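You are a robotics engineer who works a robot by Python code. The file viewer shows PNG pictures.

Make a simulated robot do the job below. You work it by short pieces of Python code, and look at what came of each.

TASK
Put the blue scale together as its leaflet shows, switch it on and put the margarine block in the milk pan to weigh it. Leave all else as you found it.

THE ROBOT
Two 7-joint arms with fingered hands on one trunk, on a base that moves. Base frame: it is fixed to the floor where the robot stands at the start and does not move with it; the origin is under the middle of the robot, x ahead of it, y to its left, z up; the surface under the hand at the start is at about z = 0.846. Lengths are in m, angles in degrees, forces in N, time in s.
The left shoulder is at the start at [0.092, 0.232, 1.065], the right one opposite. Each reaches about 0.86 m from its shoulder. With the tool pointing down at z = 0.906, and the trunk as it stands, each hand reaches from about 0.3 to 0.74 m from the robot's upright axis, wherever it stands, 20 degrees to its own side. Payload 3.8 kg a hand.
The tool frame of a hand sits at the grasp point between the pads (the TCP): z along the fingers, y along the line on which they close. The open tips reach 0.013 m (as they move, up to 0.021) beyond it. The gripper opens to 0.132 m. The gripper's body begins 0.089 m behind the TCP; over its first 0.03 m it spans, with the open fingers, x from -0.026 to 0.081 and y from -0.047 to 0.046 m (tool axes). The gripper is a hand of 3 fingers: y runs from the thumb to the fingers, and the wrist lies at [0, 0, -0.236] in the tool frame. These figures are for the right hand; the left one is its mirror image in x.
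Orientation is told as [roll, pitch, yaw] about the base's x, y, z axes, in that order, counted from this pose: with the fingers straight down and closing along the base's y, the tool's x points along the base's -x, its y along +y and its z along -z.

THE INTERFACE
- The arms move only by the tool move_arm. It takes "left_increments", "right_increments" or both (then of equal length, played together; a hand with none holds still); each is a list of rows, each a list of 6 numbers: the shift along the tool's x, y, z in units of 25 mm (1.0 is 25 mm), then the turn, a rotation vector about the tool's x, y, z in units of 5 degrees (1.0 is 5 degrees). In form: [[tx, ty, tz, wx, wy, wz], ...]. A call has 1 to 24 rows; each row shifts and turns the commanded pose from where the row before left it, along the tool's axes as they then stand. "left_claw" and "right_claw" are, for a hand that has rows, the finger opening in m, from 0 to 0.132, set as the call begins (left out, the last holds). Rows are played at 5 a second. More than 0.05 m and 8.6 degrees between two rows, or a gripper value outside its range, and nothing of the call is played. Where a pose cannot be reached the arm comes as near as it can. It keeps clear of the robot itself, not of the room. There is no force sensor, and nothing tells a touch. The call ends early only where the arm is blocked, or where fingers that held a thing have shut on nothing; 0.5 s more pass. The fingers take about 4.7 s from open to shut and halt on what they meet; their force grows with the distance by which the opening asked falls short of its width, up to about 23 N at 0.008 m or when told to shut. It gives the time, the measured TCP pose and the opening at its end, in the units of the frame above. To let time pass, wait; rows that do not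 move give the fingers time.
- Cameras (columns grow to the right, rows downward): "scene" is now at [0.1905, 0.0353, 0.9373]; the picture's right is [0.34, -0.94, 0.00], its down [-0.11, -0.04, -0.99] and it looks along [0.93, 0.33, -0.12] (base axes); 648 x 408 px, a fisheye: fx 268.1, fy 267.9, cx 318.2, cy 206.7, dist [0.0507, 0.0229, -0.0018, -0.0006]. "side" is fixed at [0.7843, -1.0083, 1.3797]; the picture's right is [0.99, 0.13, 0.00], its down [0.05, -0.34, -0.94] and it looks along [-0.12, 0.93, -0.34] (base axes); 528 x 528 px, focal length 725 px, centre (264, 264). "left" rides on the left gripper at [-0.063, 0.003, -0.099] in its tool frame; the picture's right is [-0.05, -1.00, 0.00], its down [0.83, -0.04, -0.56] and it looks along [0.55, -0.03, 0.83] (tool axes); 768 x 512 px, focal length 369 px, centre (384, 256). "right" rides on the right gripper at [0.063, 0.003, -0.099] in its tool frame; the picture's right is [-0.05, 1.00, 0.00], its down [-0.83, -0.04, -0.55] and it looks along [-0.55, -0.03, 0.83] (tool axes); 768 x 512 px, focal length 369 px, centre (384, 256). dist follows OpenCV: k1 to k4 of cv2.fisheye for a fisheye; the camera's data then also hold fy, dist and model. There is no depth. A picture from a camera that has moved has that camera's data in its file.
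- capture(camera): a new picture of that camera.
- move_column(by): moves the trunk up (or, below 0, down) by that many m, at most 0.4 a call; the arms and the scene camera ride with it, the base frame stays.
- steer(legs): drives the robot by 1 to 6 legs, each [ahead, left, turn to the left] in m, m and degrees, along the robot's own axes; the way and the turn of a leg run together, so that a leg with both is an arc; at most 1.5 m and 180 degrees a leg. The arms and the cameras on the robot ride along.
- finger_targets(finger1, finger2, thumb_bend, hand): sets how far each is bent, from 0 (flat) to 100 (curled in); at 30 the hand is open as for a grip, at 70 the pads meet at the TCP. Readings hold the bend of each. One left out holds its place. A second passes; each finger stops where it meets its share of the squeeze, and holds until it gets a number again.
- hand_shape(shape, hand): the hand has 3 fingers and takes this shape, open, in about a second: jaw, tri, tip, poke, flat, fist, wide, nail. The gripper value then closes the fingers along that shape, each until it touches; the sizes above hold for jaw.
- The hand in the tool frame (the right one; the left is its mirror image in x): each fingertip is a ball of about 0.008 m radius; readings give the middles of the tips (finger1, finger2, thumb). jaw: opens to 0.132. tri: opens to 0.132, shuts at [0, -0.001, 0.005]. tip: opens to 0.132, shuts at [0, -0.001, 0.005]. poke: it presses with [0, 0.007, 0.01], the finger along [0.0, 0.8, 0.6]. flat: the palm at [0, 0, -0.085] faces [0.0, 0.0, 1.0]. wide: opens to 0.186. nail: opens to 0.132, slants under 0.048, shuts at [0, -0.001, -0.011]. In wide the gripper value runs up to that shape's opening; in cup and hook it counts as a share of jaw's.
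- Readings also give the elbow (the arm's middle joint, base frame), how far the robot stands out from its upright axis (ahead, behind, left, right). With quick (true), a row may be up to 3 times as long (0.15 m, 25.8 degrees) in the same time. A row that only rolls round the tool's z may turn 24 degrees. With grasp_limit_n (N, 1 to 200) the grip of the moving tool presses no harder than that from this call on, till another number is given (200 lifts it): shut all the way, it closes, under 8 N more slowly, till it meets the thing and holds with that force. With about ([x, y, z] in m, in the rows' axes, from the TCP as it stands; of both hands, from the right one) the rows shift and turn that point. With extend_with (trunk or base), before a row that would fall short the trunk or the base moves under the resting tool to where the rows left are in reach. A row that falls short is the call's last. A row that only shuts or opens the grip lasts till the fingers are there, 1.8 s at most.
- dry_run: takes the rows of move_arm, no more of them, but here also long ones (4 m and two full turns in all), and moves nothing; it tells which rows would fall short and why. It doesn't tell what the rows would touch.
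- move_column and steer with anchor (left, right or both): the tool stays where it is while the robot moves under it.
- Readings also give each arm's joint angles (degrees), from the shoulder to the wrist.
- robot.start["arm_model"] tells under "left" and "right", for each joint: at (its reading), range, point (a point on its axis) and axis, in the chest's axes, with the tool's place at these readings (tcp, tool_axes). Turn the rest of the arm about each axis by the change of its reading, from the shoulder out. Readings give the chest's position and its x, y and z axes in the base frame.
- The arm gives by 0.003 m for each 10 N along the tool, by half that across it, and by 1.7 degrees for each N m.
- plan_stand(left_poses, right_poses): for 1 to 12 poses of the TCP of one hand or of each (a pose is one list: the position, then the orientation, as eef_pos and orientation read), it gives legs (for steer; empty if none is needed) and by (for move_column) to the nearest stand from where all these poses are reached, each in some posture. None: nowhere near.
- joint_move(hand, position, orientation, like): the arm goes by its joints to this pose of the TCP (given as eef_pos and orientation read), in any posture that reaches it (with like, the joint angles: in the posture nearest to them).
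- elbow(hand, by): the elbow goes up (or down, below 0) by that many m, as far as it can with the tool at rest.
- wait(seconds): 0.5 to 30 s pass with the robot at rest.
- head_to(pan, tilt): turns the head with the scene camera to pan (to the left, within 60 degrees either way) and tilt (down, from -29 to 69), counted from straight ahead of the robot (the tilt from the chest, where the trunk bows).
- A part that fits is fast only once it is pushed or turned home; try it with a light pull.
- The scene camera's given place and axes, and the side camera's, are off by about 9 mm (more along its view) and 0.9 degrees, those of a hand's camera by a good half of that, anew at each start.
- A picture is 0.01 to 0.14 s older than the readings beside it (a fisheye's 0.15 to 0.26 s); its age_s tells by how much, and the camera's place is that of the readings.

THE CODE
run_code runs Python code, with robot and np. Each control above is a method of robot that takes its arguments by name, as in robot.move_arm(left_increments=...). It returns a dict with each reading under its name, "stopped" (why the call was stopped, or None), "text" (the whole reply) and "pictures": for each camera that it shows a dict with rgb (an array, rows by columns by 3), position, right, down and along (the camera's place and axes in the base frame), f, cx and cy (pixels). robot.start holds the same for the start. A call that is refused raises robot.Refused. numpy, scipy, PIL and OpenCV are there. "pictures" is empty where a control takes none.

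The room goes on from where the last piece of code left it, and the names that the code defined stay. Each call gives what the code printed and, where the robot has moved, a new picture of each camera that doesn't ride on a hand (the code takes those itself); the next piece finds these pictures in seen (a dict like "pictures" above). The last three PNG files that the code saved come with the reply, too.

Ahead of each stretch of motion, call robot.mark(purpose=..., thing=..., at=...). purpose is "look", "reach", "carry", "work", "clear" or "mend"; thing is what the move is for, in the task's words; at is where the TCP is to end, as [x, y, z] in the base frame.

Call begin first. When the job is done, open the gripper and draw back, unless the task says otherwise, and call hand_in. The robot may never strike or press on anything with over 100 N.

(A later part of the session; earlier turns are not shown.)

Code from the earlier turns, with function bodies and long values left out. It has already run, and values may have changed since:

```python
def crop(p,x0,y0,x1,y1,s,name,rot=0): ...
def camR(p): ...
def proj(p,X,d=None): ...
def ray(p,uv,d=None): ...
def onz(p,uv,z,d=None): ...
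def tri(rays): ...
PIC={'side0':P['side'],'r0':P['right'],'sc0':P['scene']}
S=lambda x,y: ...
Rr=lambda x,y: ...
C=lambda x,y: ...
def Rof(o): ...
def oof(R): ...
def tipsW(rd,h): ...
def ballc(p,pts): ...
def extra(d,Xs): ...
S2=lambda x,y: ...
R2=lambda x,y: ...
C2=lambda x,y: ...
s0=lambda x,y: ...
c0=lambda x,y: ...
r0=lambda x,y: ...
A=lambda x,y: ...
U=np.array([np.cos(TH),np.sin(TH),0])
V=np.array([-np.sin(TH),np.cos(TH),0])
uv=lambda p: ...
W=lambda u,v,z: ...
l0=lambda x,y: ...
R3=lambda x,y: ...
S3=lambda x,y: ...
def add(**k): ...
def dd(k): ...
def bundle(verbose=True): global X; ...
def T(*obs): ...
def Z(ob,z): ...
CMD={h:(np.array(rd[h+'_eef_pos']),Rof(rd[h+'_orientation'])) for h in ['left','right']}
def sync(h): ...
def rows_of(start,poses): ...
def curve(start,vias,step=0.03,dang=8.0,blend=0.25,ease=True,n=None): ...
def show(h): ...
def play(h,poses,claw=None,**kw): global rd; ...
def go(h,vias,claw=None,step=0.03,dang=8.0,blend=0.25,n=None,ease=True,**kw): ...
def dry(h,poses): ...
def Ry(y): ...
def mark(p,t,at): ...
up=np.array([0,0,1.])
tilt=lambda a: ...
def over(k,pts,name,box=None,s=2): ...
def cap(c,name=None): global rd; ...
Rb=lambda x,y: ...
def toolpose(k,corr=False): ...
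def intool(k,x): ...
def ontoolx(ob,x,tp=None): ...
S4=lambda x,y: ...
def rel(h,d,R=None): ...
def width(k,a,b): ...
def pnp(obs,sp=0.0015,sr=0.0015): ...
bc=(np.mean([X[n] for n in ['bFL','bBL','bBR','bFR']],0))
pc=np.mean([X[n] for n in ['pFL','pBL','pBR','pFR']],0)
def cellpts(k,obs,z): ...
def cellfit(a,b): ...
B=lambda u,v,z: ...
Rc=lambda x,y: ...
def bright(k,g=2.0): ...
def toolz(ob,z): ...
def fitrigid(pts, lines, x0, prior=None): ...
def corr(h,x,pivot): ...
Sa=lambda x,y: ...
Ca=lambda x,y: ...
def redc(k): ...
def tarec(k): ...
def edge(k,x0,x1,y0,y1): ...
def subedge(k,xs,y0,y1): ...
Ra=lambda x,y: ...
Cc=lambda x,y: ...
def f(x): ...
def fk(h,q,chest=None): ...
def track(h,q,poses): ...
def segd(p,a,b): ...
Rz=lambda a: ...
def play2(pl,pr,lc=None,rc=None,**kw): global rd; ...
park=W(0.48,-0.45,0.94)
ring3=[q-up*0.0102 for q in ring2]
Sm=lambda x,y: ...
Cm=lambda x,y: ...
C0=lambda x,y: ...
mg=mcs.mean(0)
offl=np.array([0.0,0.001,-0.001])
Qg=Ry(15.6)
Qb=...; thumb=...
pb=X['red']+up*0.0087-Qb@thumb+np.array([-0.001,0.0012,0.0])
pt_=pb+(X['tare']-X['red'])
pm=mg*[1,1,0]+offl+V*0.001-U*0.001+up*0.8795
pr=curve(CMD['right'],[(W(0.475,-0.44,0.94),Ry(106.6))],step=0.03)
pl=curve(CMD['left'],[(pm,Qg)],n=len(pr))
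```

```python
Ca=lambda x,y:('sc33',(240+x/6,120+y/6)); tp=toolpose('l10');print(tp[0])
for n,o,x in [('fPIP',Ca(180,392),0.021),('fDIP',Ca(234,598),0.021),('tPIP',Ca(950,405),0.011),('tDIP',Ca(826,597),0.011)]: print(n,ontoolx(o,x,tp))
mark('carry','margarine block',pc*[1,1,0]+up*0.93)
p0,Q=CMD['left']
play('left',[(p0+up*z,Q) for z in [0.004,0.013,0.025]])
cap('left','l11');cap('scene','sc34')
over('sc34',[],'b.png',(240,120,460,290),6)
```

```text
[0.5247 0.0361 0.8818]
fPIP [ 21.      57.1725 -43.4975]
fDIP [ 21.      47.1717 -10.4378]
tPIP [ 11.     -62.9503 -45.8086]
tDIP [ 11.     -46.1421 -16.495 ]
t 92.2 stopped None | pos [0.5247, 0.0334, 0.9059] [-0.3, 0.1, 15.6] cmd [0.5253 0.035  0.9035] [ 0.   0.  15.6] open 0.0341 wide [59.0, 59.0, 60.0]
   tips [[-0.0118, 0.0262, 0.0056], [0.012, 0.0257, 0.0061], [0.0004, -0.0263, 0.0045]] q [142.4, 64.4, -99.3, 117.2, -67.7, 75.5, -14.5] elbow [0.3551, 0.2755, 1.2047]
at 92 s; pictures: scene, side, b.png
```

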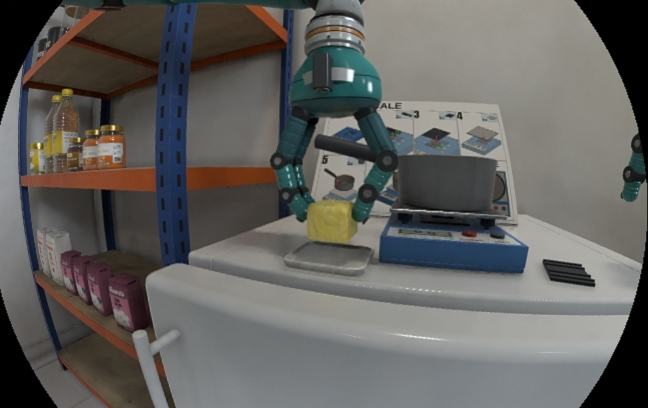

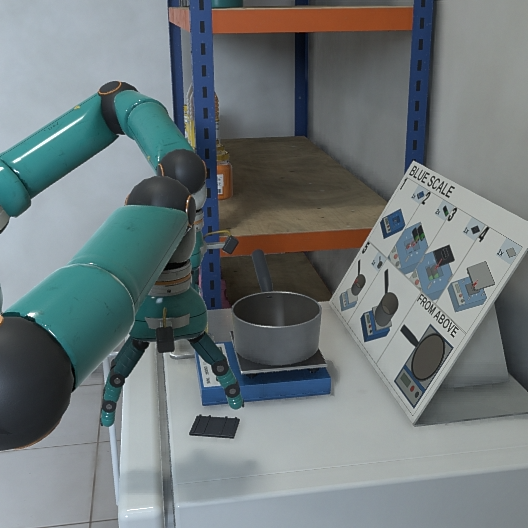

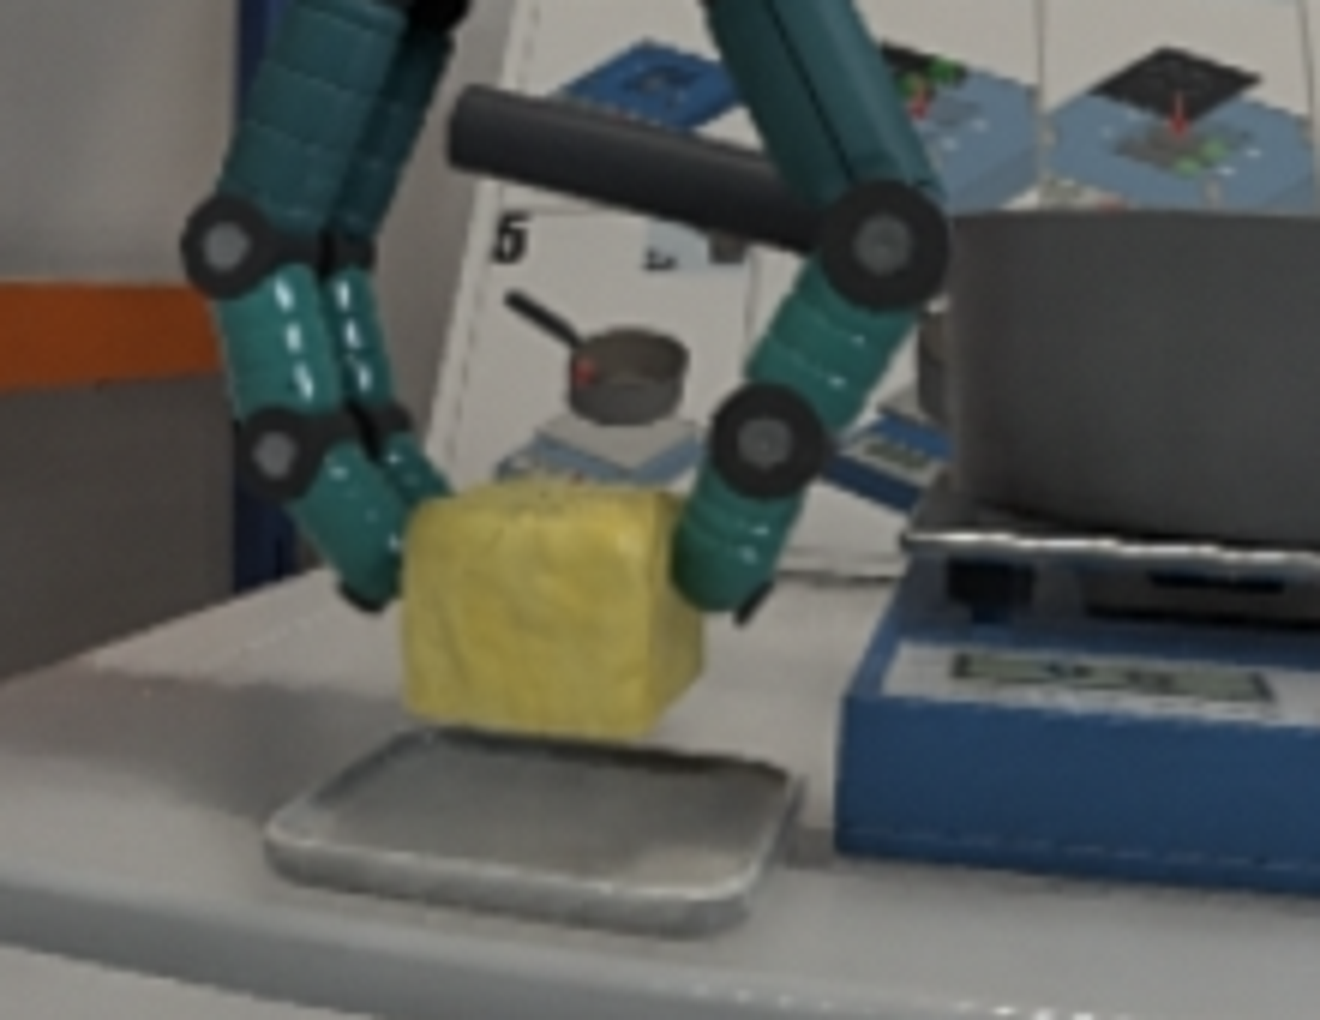

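```python
p0,Q=CMD['left']; pin=pc*[1,1,0]+np.array([-0.0005,0.002,0])
vias=[(p0*[1,1,0]+up*1.0+(U-V)*0.008,Q),(pin+up*1.006,Q),(pin+up*0.936,Q)]
pl=curve(CMD['left'],vias,step=0.026,blend=0.2)
print(np.array([uv(p-bc)*1000 for p,_ in pl]).round(0))
r_=robot.dry_run(left_increments=rows_of(CMD['left'],pl));print(r_['text'])
if 'every row is in reach' in r_['text']:
    play('left',pl)
    cap('left','l12');cap('side','side35');cap('right','r35')
    over('l12',[],'a.png');over('side35',[],'b.png',(190,200,370,410),6);crop(PIC['r35'],240,350,400,500,6,'c.png',rot=-90)
```

```text
[[-120.  117.   36.]
 [-118.  115.   62.]
 [-115.  113.   87.]
 [-112.  109.  110.]
 [ -99.   97.  120.]
 [ -81.   80.  122.]
 [ -62.   62.  122.]
 [ -44.   44.  123.]
 [ -25.   27.  124.]
 [  -8.   10.  123.]
 [  -0.    3.  109.]
 [   0.    2.   84.]
 [   0.    2.   65.]
 [   0.    2.   56.]]
every row is in reach
left fingertips at the last pose, as now bent (base frame): [[0.679, -0.014, 0.931], [0.655, -0.021, 0.931], [0.681, -0.069, 0.933]]
t 95.5 stopped None | pos [0.6747, -0.0423, 0.9369] [-0.3, 0.1, 15.6] cmd [ 0.6742 -0.0419  0.936 ] [ 0.   0.  15.6] open 0.0336 wide [59.0, 59.0, 60.0]
   tips [[-0.0118, 0.0262, 0.0056], [0.012, 0.0257, 0.0061], [0.0004, -0.0263, 0.0045]] q [140.4, 37.0, -95.9, 72.4, -62.8, 84.7, -29.7] elbow [0.4433, 0.1482, 1.1904]
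at 95 s; pictures: scene, side, a.png, b.png, c.png
```

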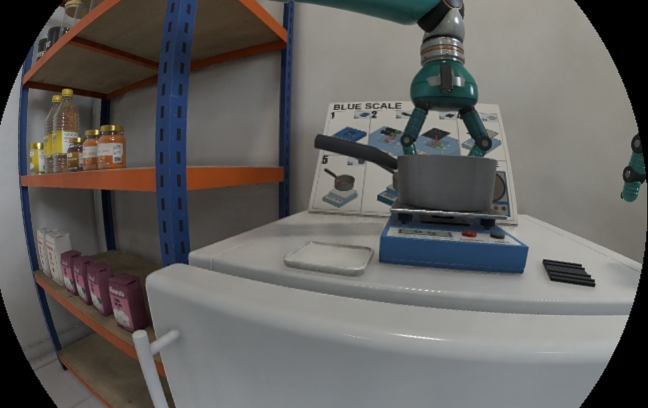

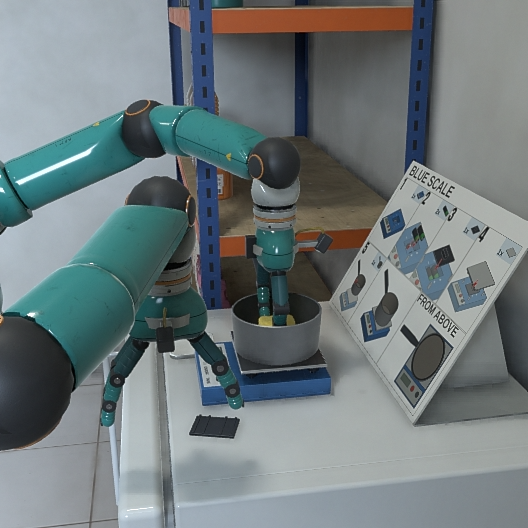

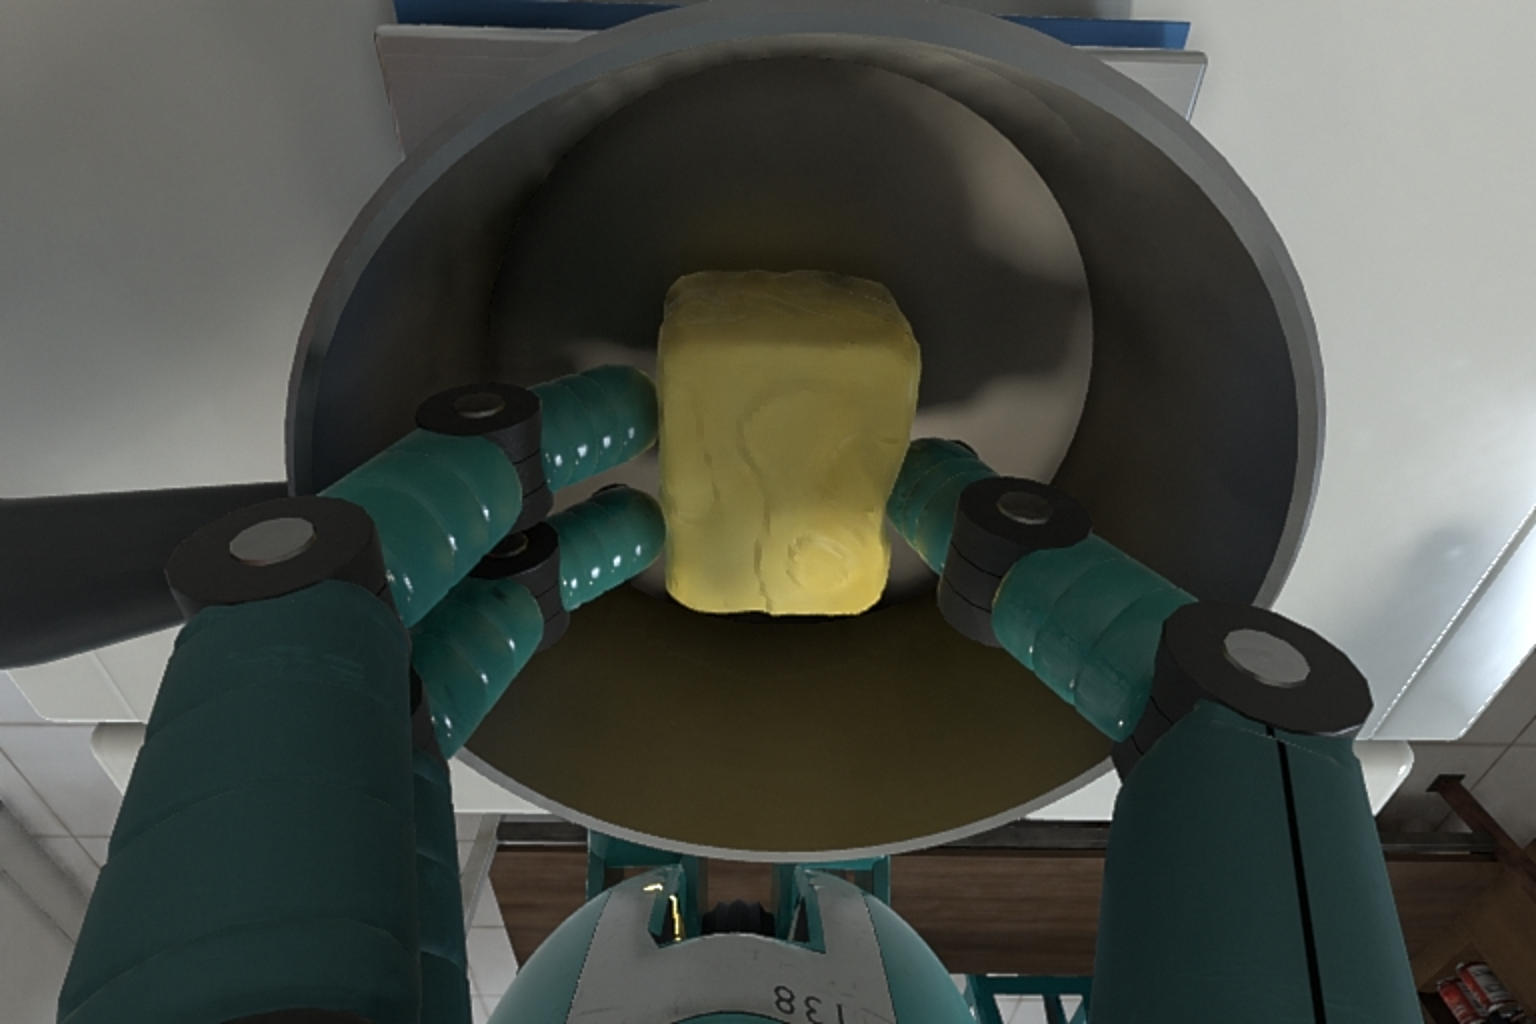

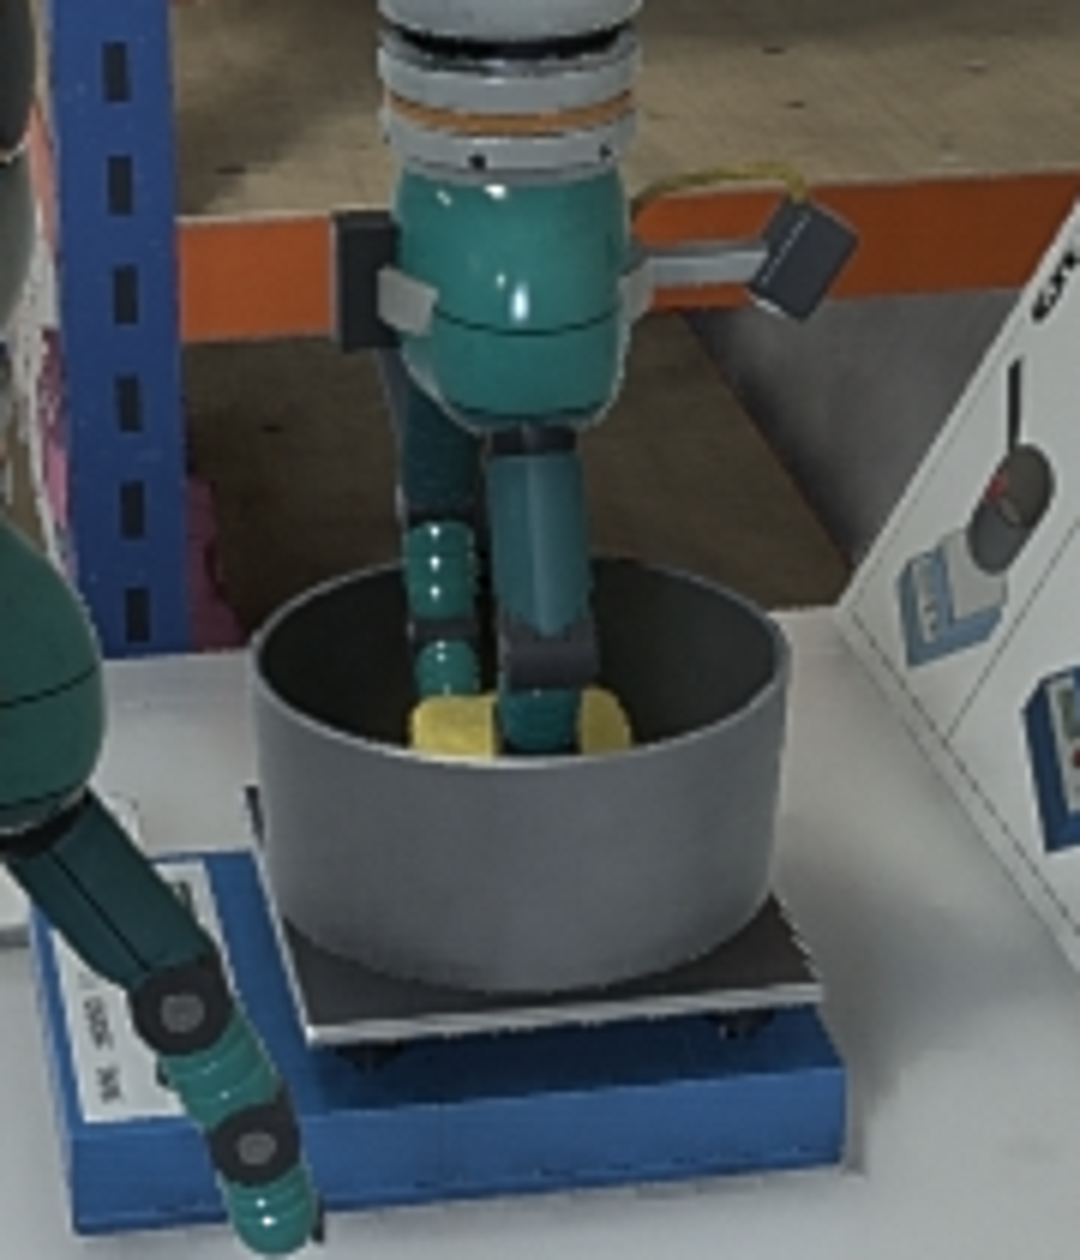

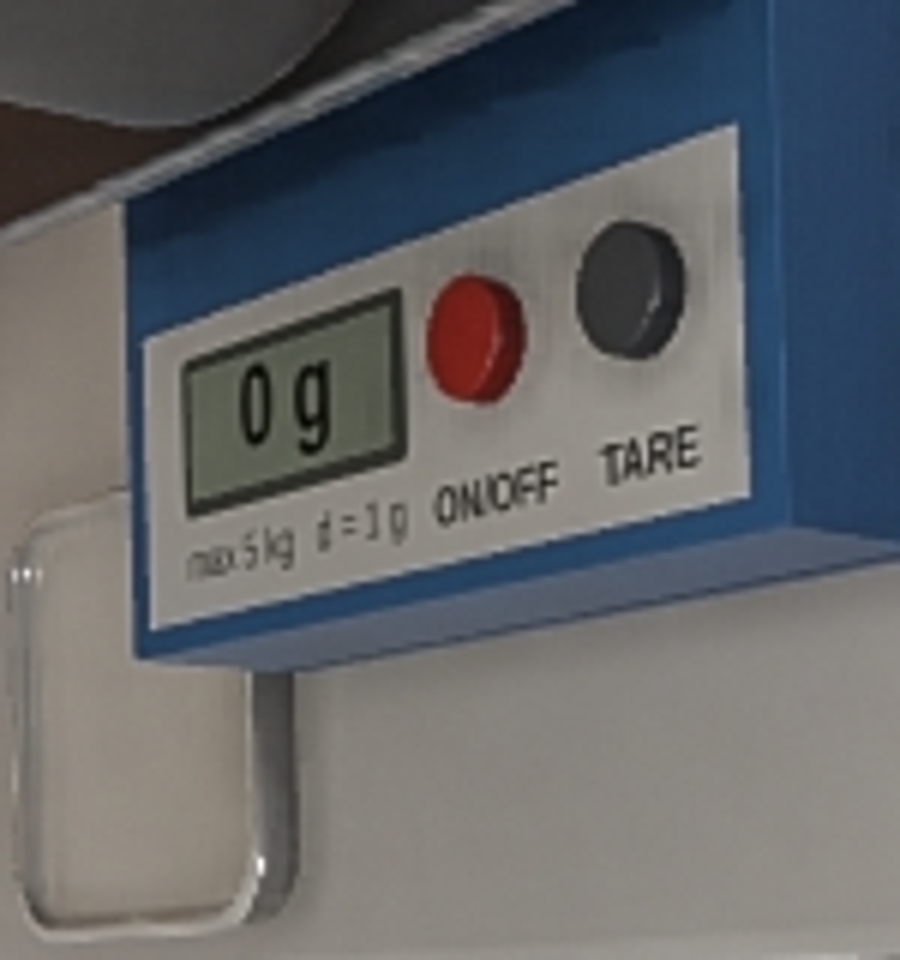

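```python
print(toolpose('l12')[0])
p0,Q=CMD['left']
play('left',[(p0-V*0.001-up*z,Q) for z in [0.003,0.006,0.0072]])
cap('right','r36');crop(PIC['r36'],240,350,400,500,5,'c.png',rot=-90)
```

```text
[ 0.6743 -0.0405  0.9375]
t 96.4 stopped None | pos [0.675, -0.0437, 0.9318] [-0.4, 0.0, 15.7] cmd [ 0.6745 -0.0429  0.9288] [ 0.   0.  15.6] open 0.0338 wide [59.0, 59.0, 60.0]
   tips [[-0.0118, 0.0262, 0.0056], [0.012, 0.0257, 0.0061], [0.0007, -0.0257, 0.0042]] q [140.9, 36.7, -97.7, 72.7, -61.9, 83.1, -29.8] elbow [0.4439, 0.145, 1.1888]
at 96 s; pictures: scene, side, c.png
```

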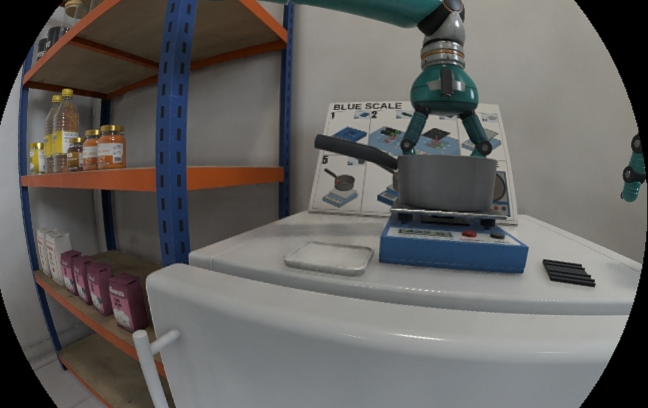

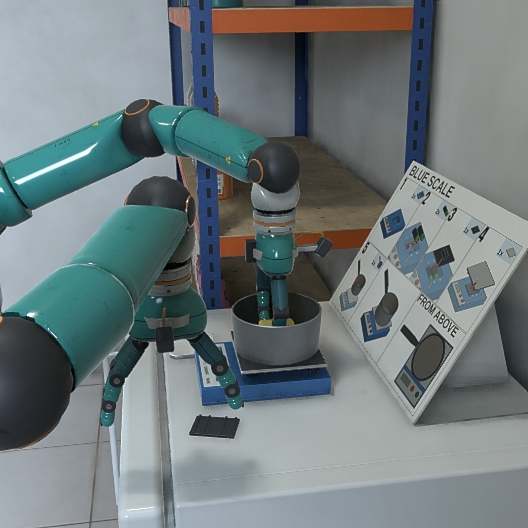

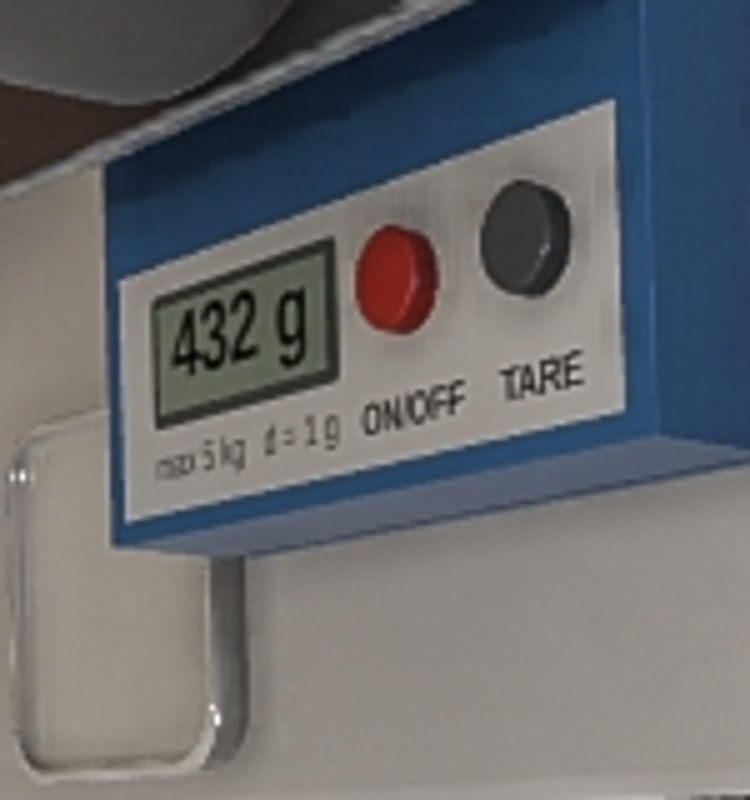

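```python
end=W(0.49,-0.11,1.03)
mark('clear','margarine block',end)
p0,Q=CMD['left']
play('left',[(p0+up*0.001,Q)],claw=0.045)
play('left',[(p0+up*z,Q) for z in [0.010,0.030,0.055]])
go('left',[(p0+up*0.085-U*0.02+V*0.012,Q),(end,Q)],claw=0.132,step=0.022,grasp_limit_n=200)
cap('right','r37');cap('left','l13');cap('side','side37');cap('scene','sc37')
crop(PIC['r37'],240,350,400,500,5,'c.png',rot=-90);over('sc37',ring3,'a.png',(270,90,620,300),4);over('side37',ring3,'b.png',(150,230,450,460),4)
```

```text
t 97.0 stopped None | pos [0.675, -0.0432, 0.9311] [-0.3, 0.1, 15.6] cmd [ 0.6745 -0.0429  0.9298] [ 0.   0.  15.6] open 0.0408 wide [58.0, 58.0, 57.0]
   tips [[-0.0122, 0.028, 0.0049], [0.0124, 0.0284, 0.005], [-0.0004, -0.0295, 0.004]] q [140.9, 36.7, -97.7, 72.7, -61.9, 83.2, -29.8] elbow [0.4456, 0.1496, 1.1902]
t 98.1 stopped None | pos [0.6744, -0.0417, 0.9852] [-0.4, 0.1, 15.6] cmd [ 0.6745 -0.0429  0.9838] [ 0.   0.  15.6] open 0.0453 wide [56.0, 56.0, 56.0]
   tips [[-0.0124, 0.0301, 0.0052], [0.0116, 0.0297, 0.0048], [0.0002, -0.031, 0.004]] q [144.5, 36.5, -95.3, 68.0, -59.7, 89.5, -32.0] elbow [0.4373, 0.1377, 1.2069]
t 100.7 stopped None | pos [0.5006, 0.0325, 1.0311] [-0.4, 0.0, 15.6] cmd [0.5011 0.0337 1.03  ] [ 0.   0.  15.6] open 0.132 wide [30.0, 30.0, 30.0]
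   tips [[-0.012, 0.0736, 0.005], [0.0117, 0.0744, 0.0046], [0.0, -0.0753, 0.0038]] q [151.4, 67.7, -88.9, 111.7, -55.1, 91.6, -16.3] elbow [0.3213, 0.2725, 1.2408]
at 101 s; pictures: scene, side, c.png, a.png, b.png
```

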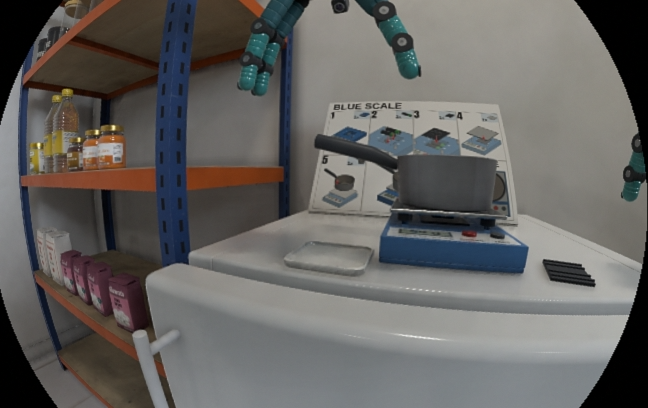

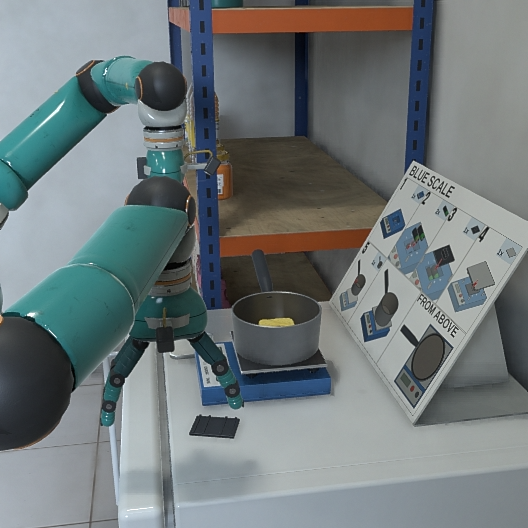

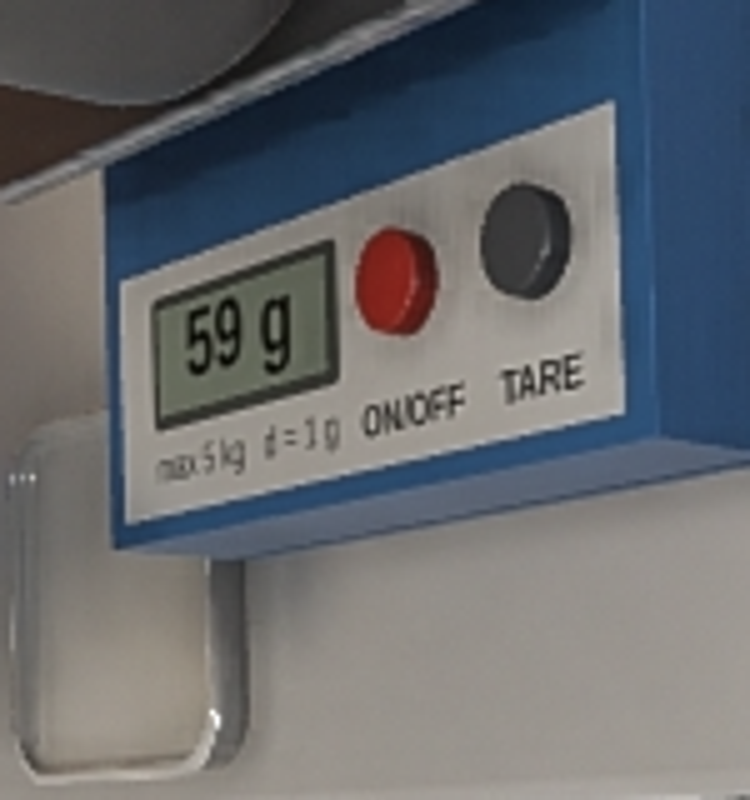

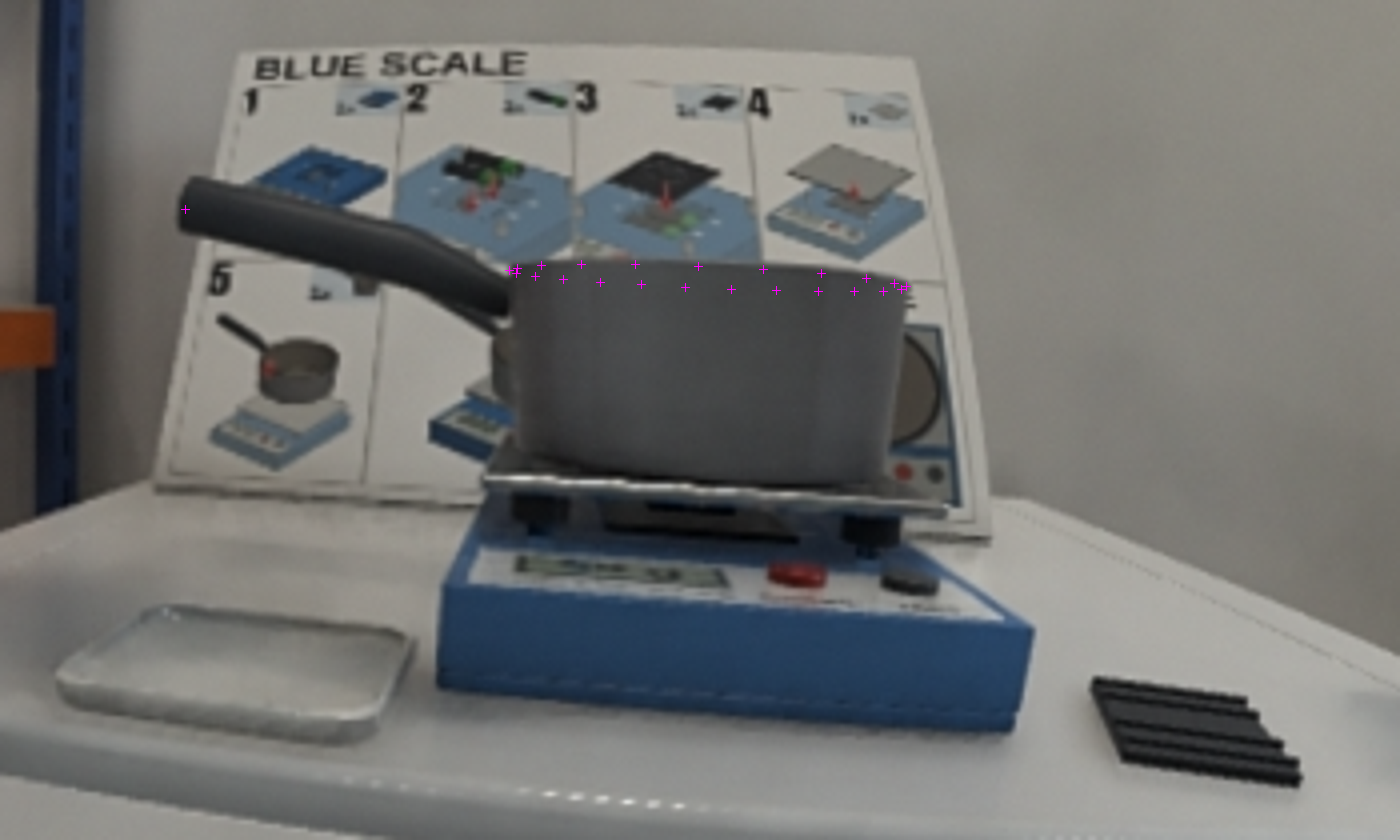

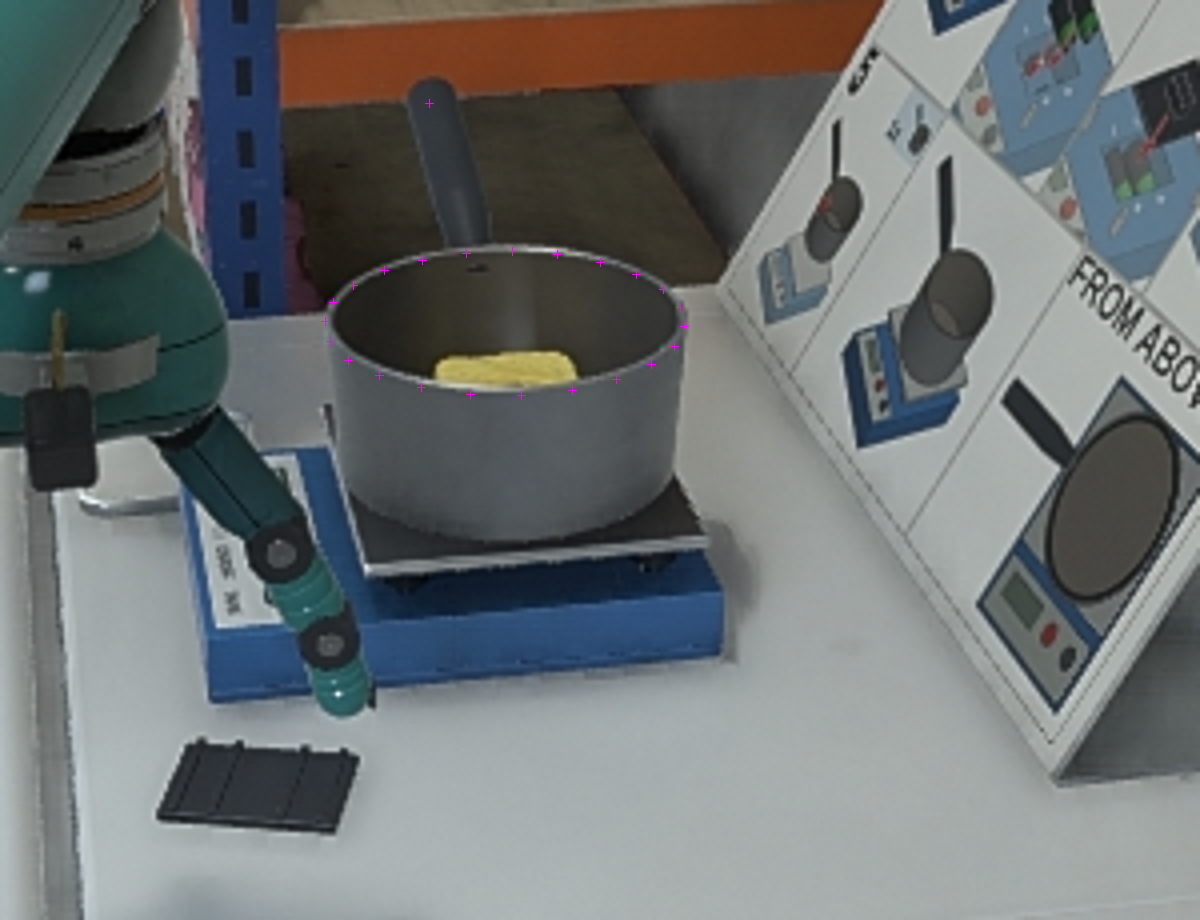

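Request:
hand_in()

```text
Handed in.
```

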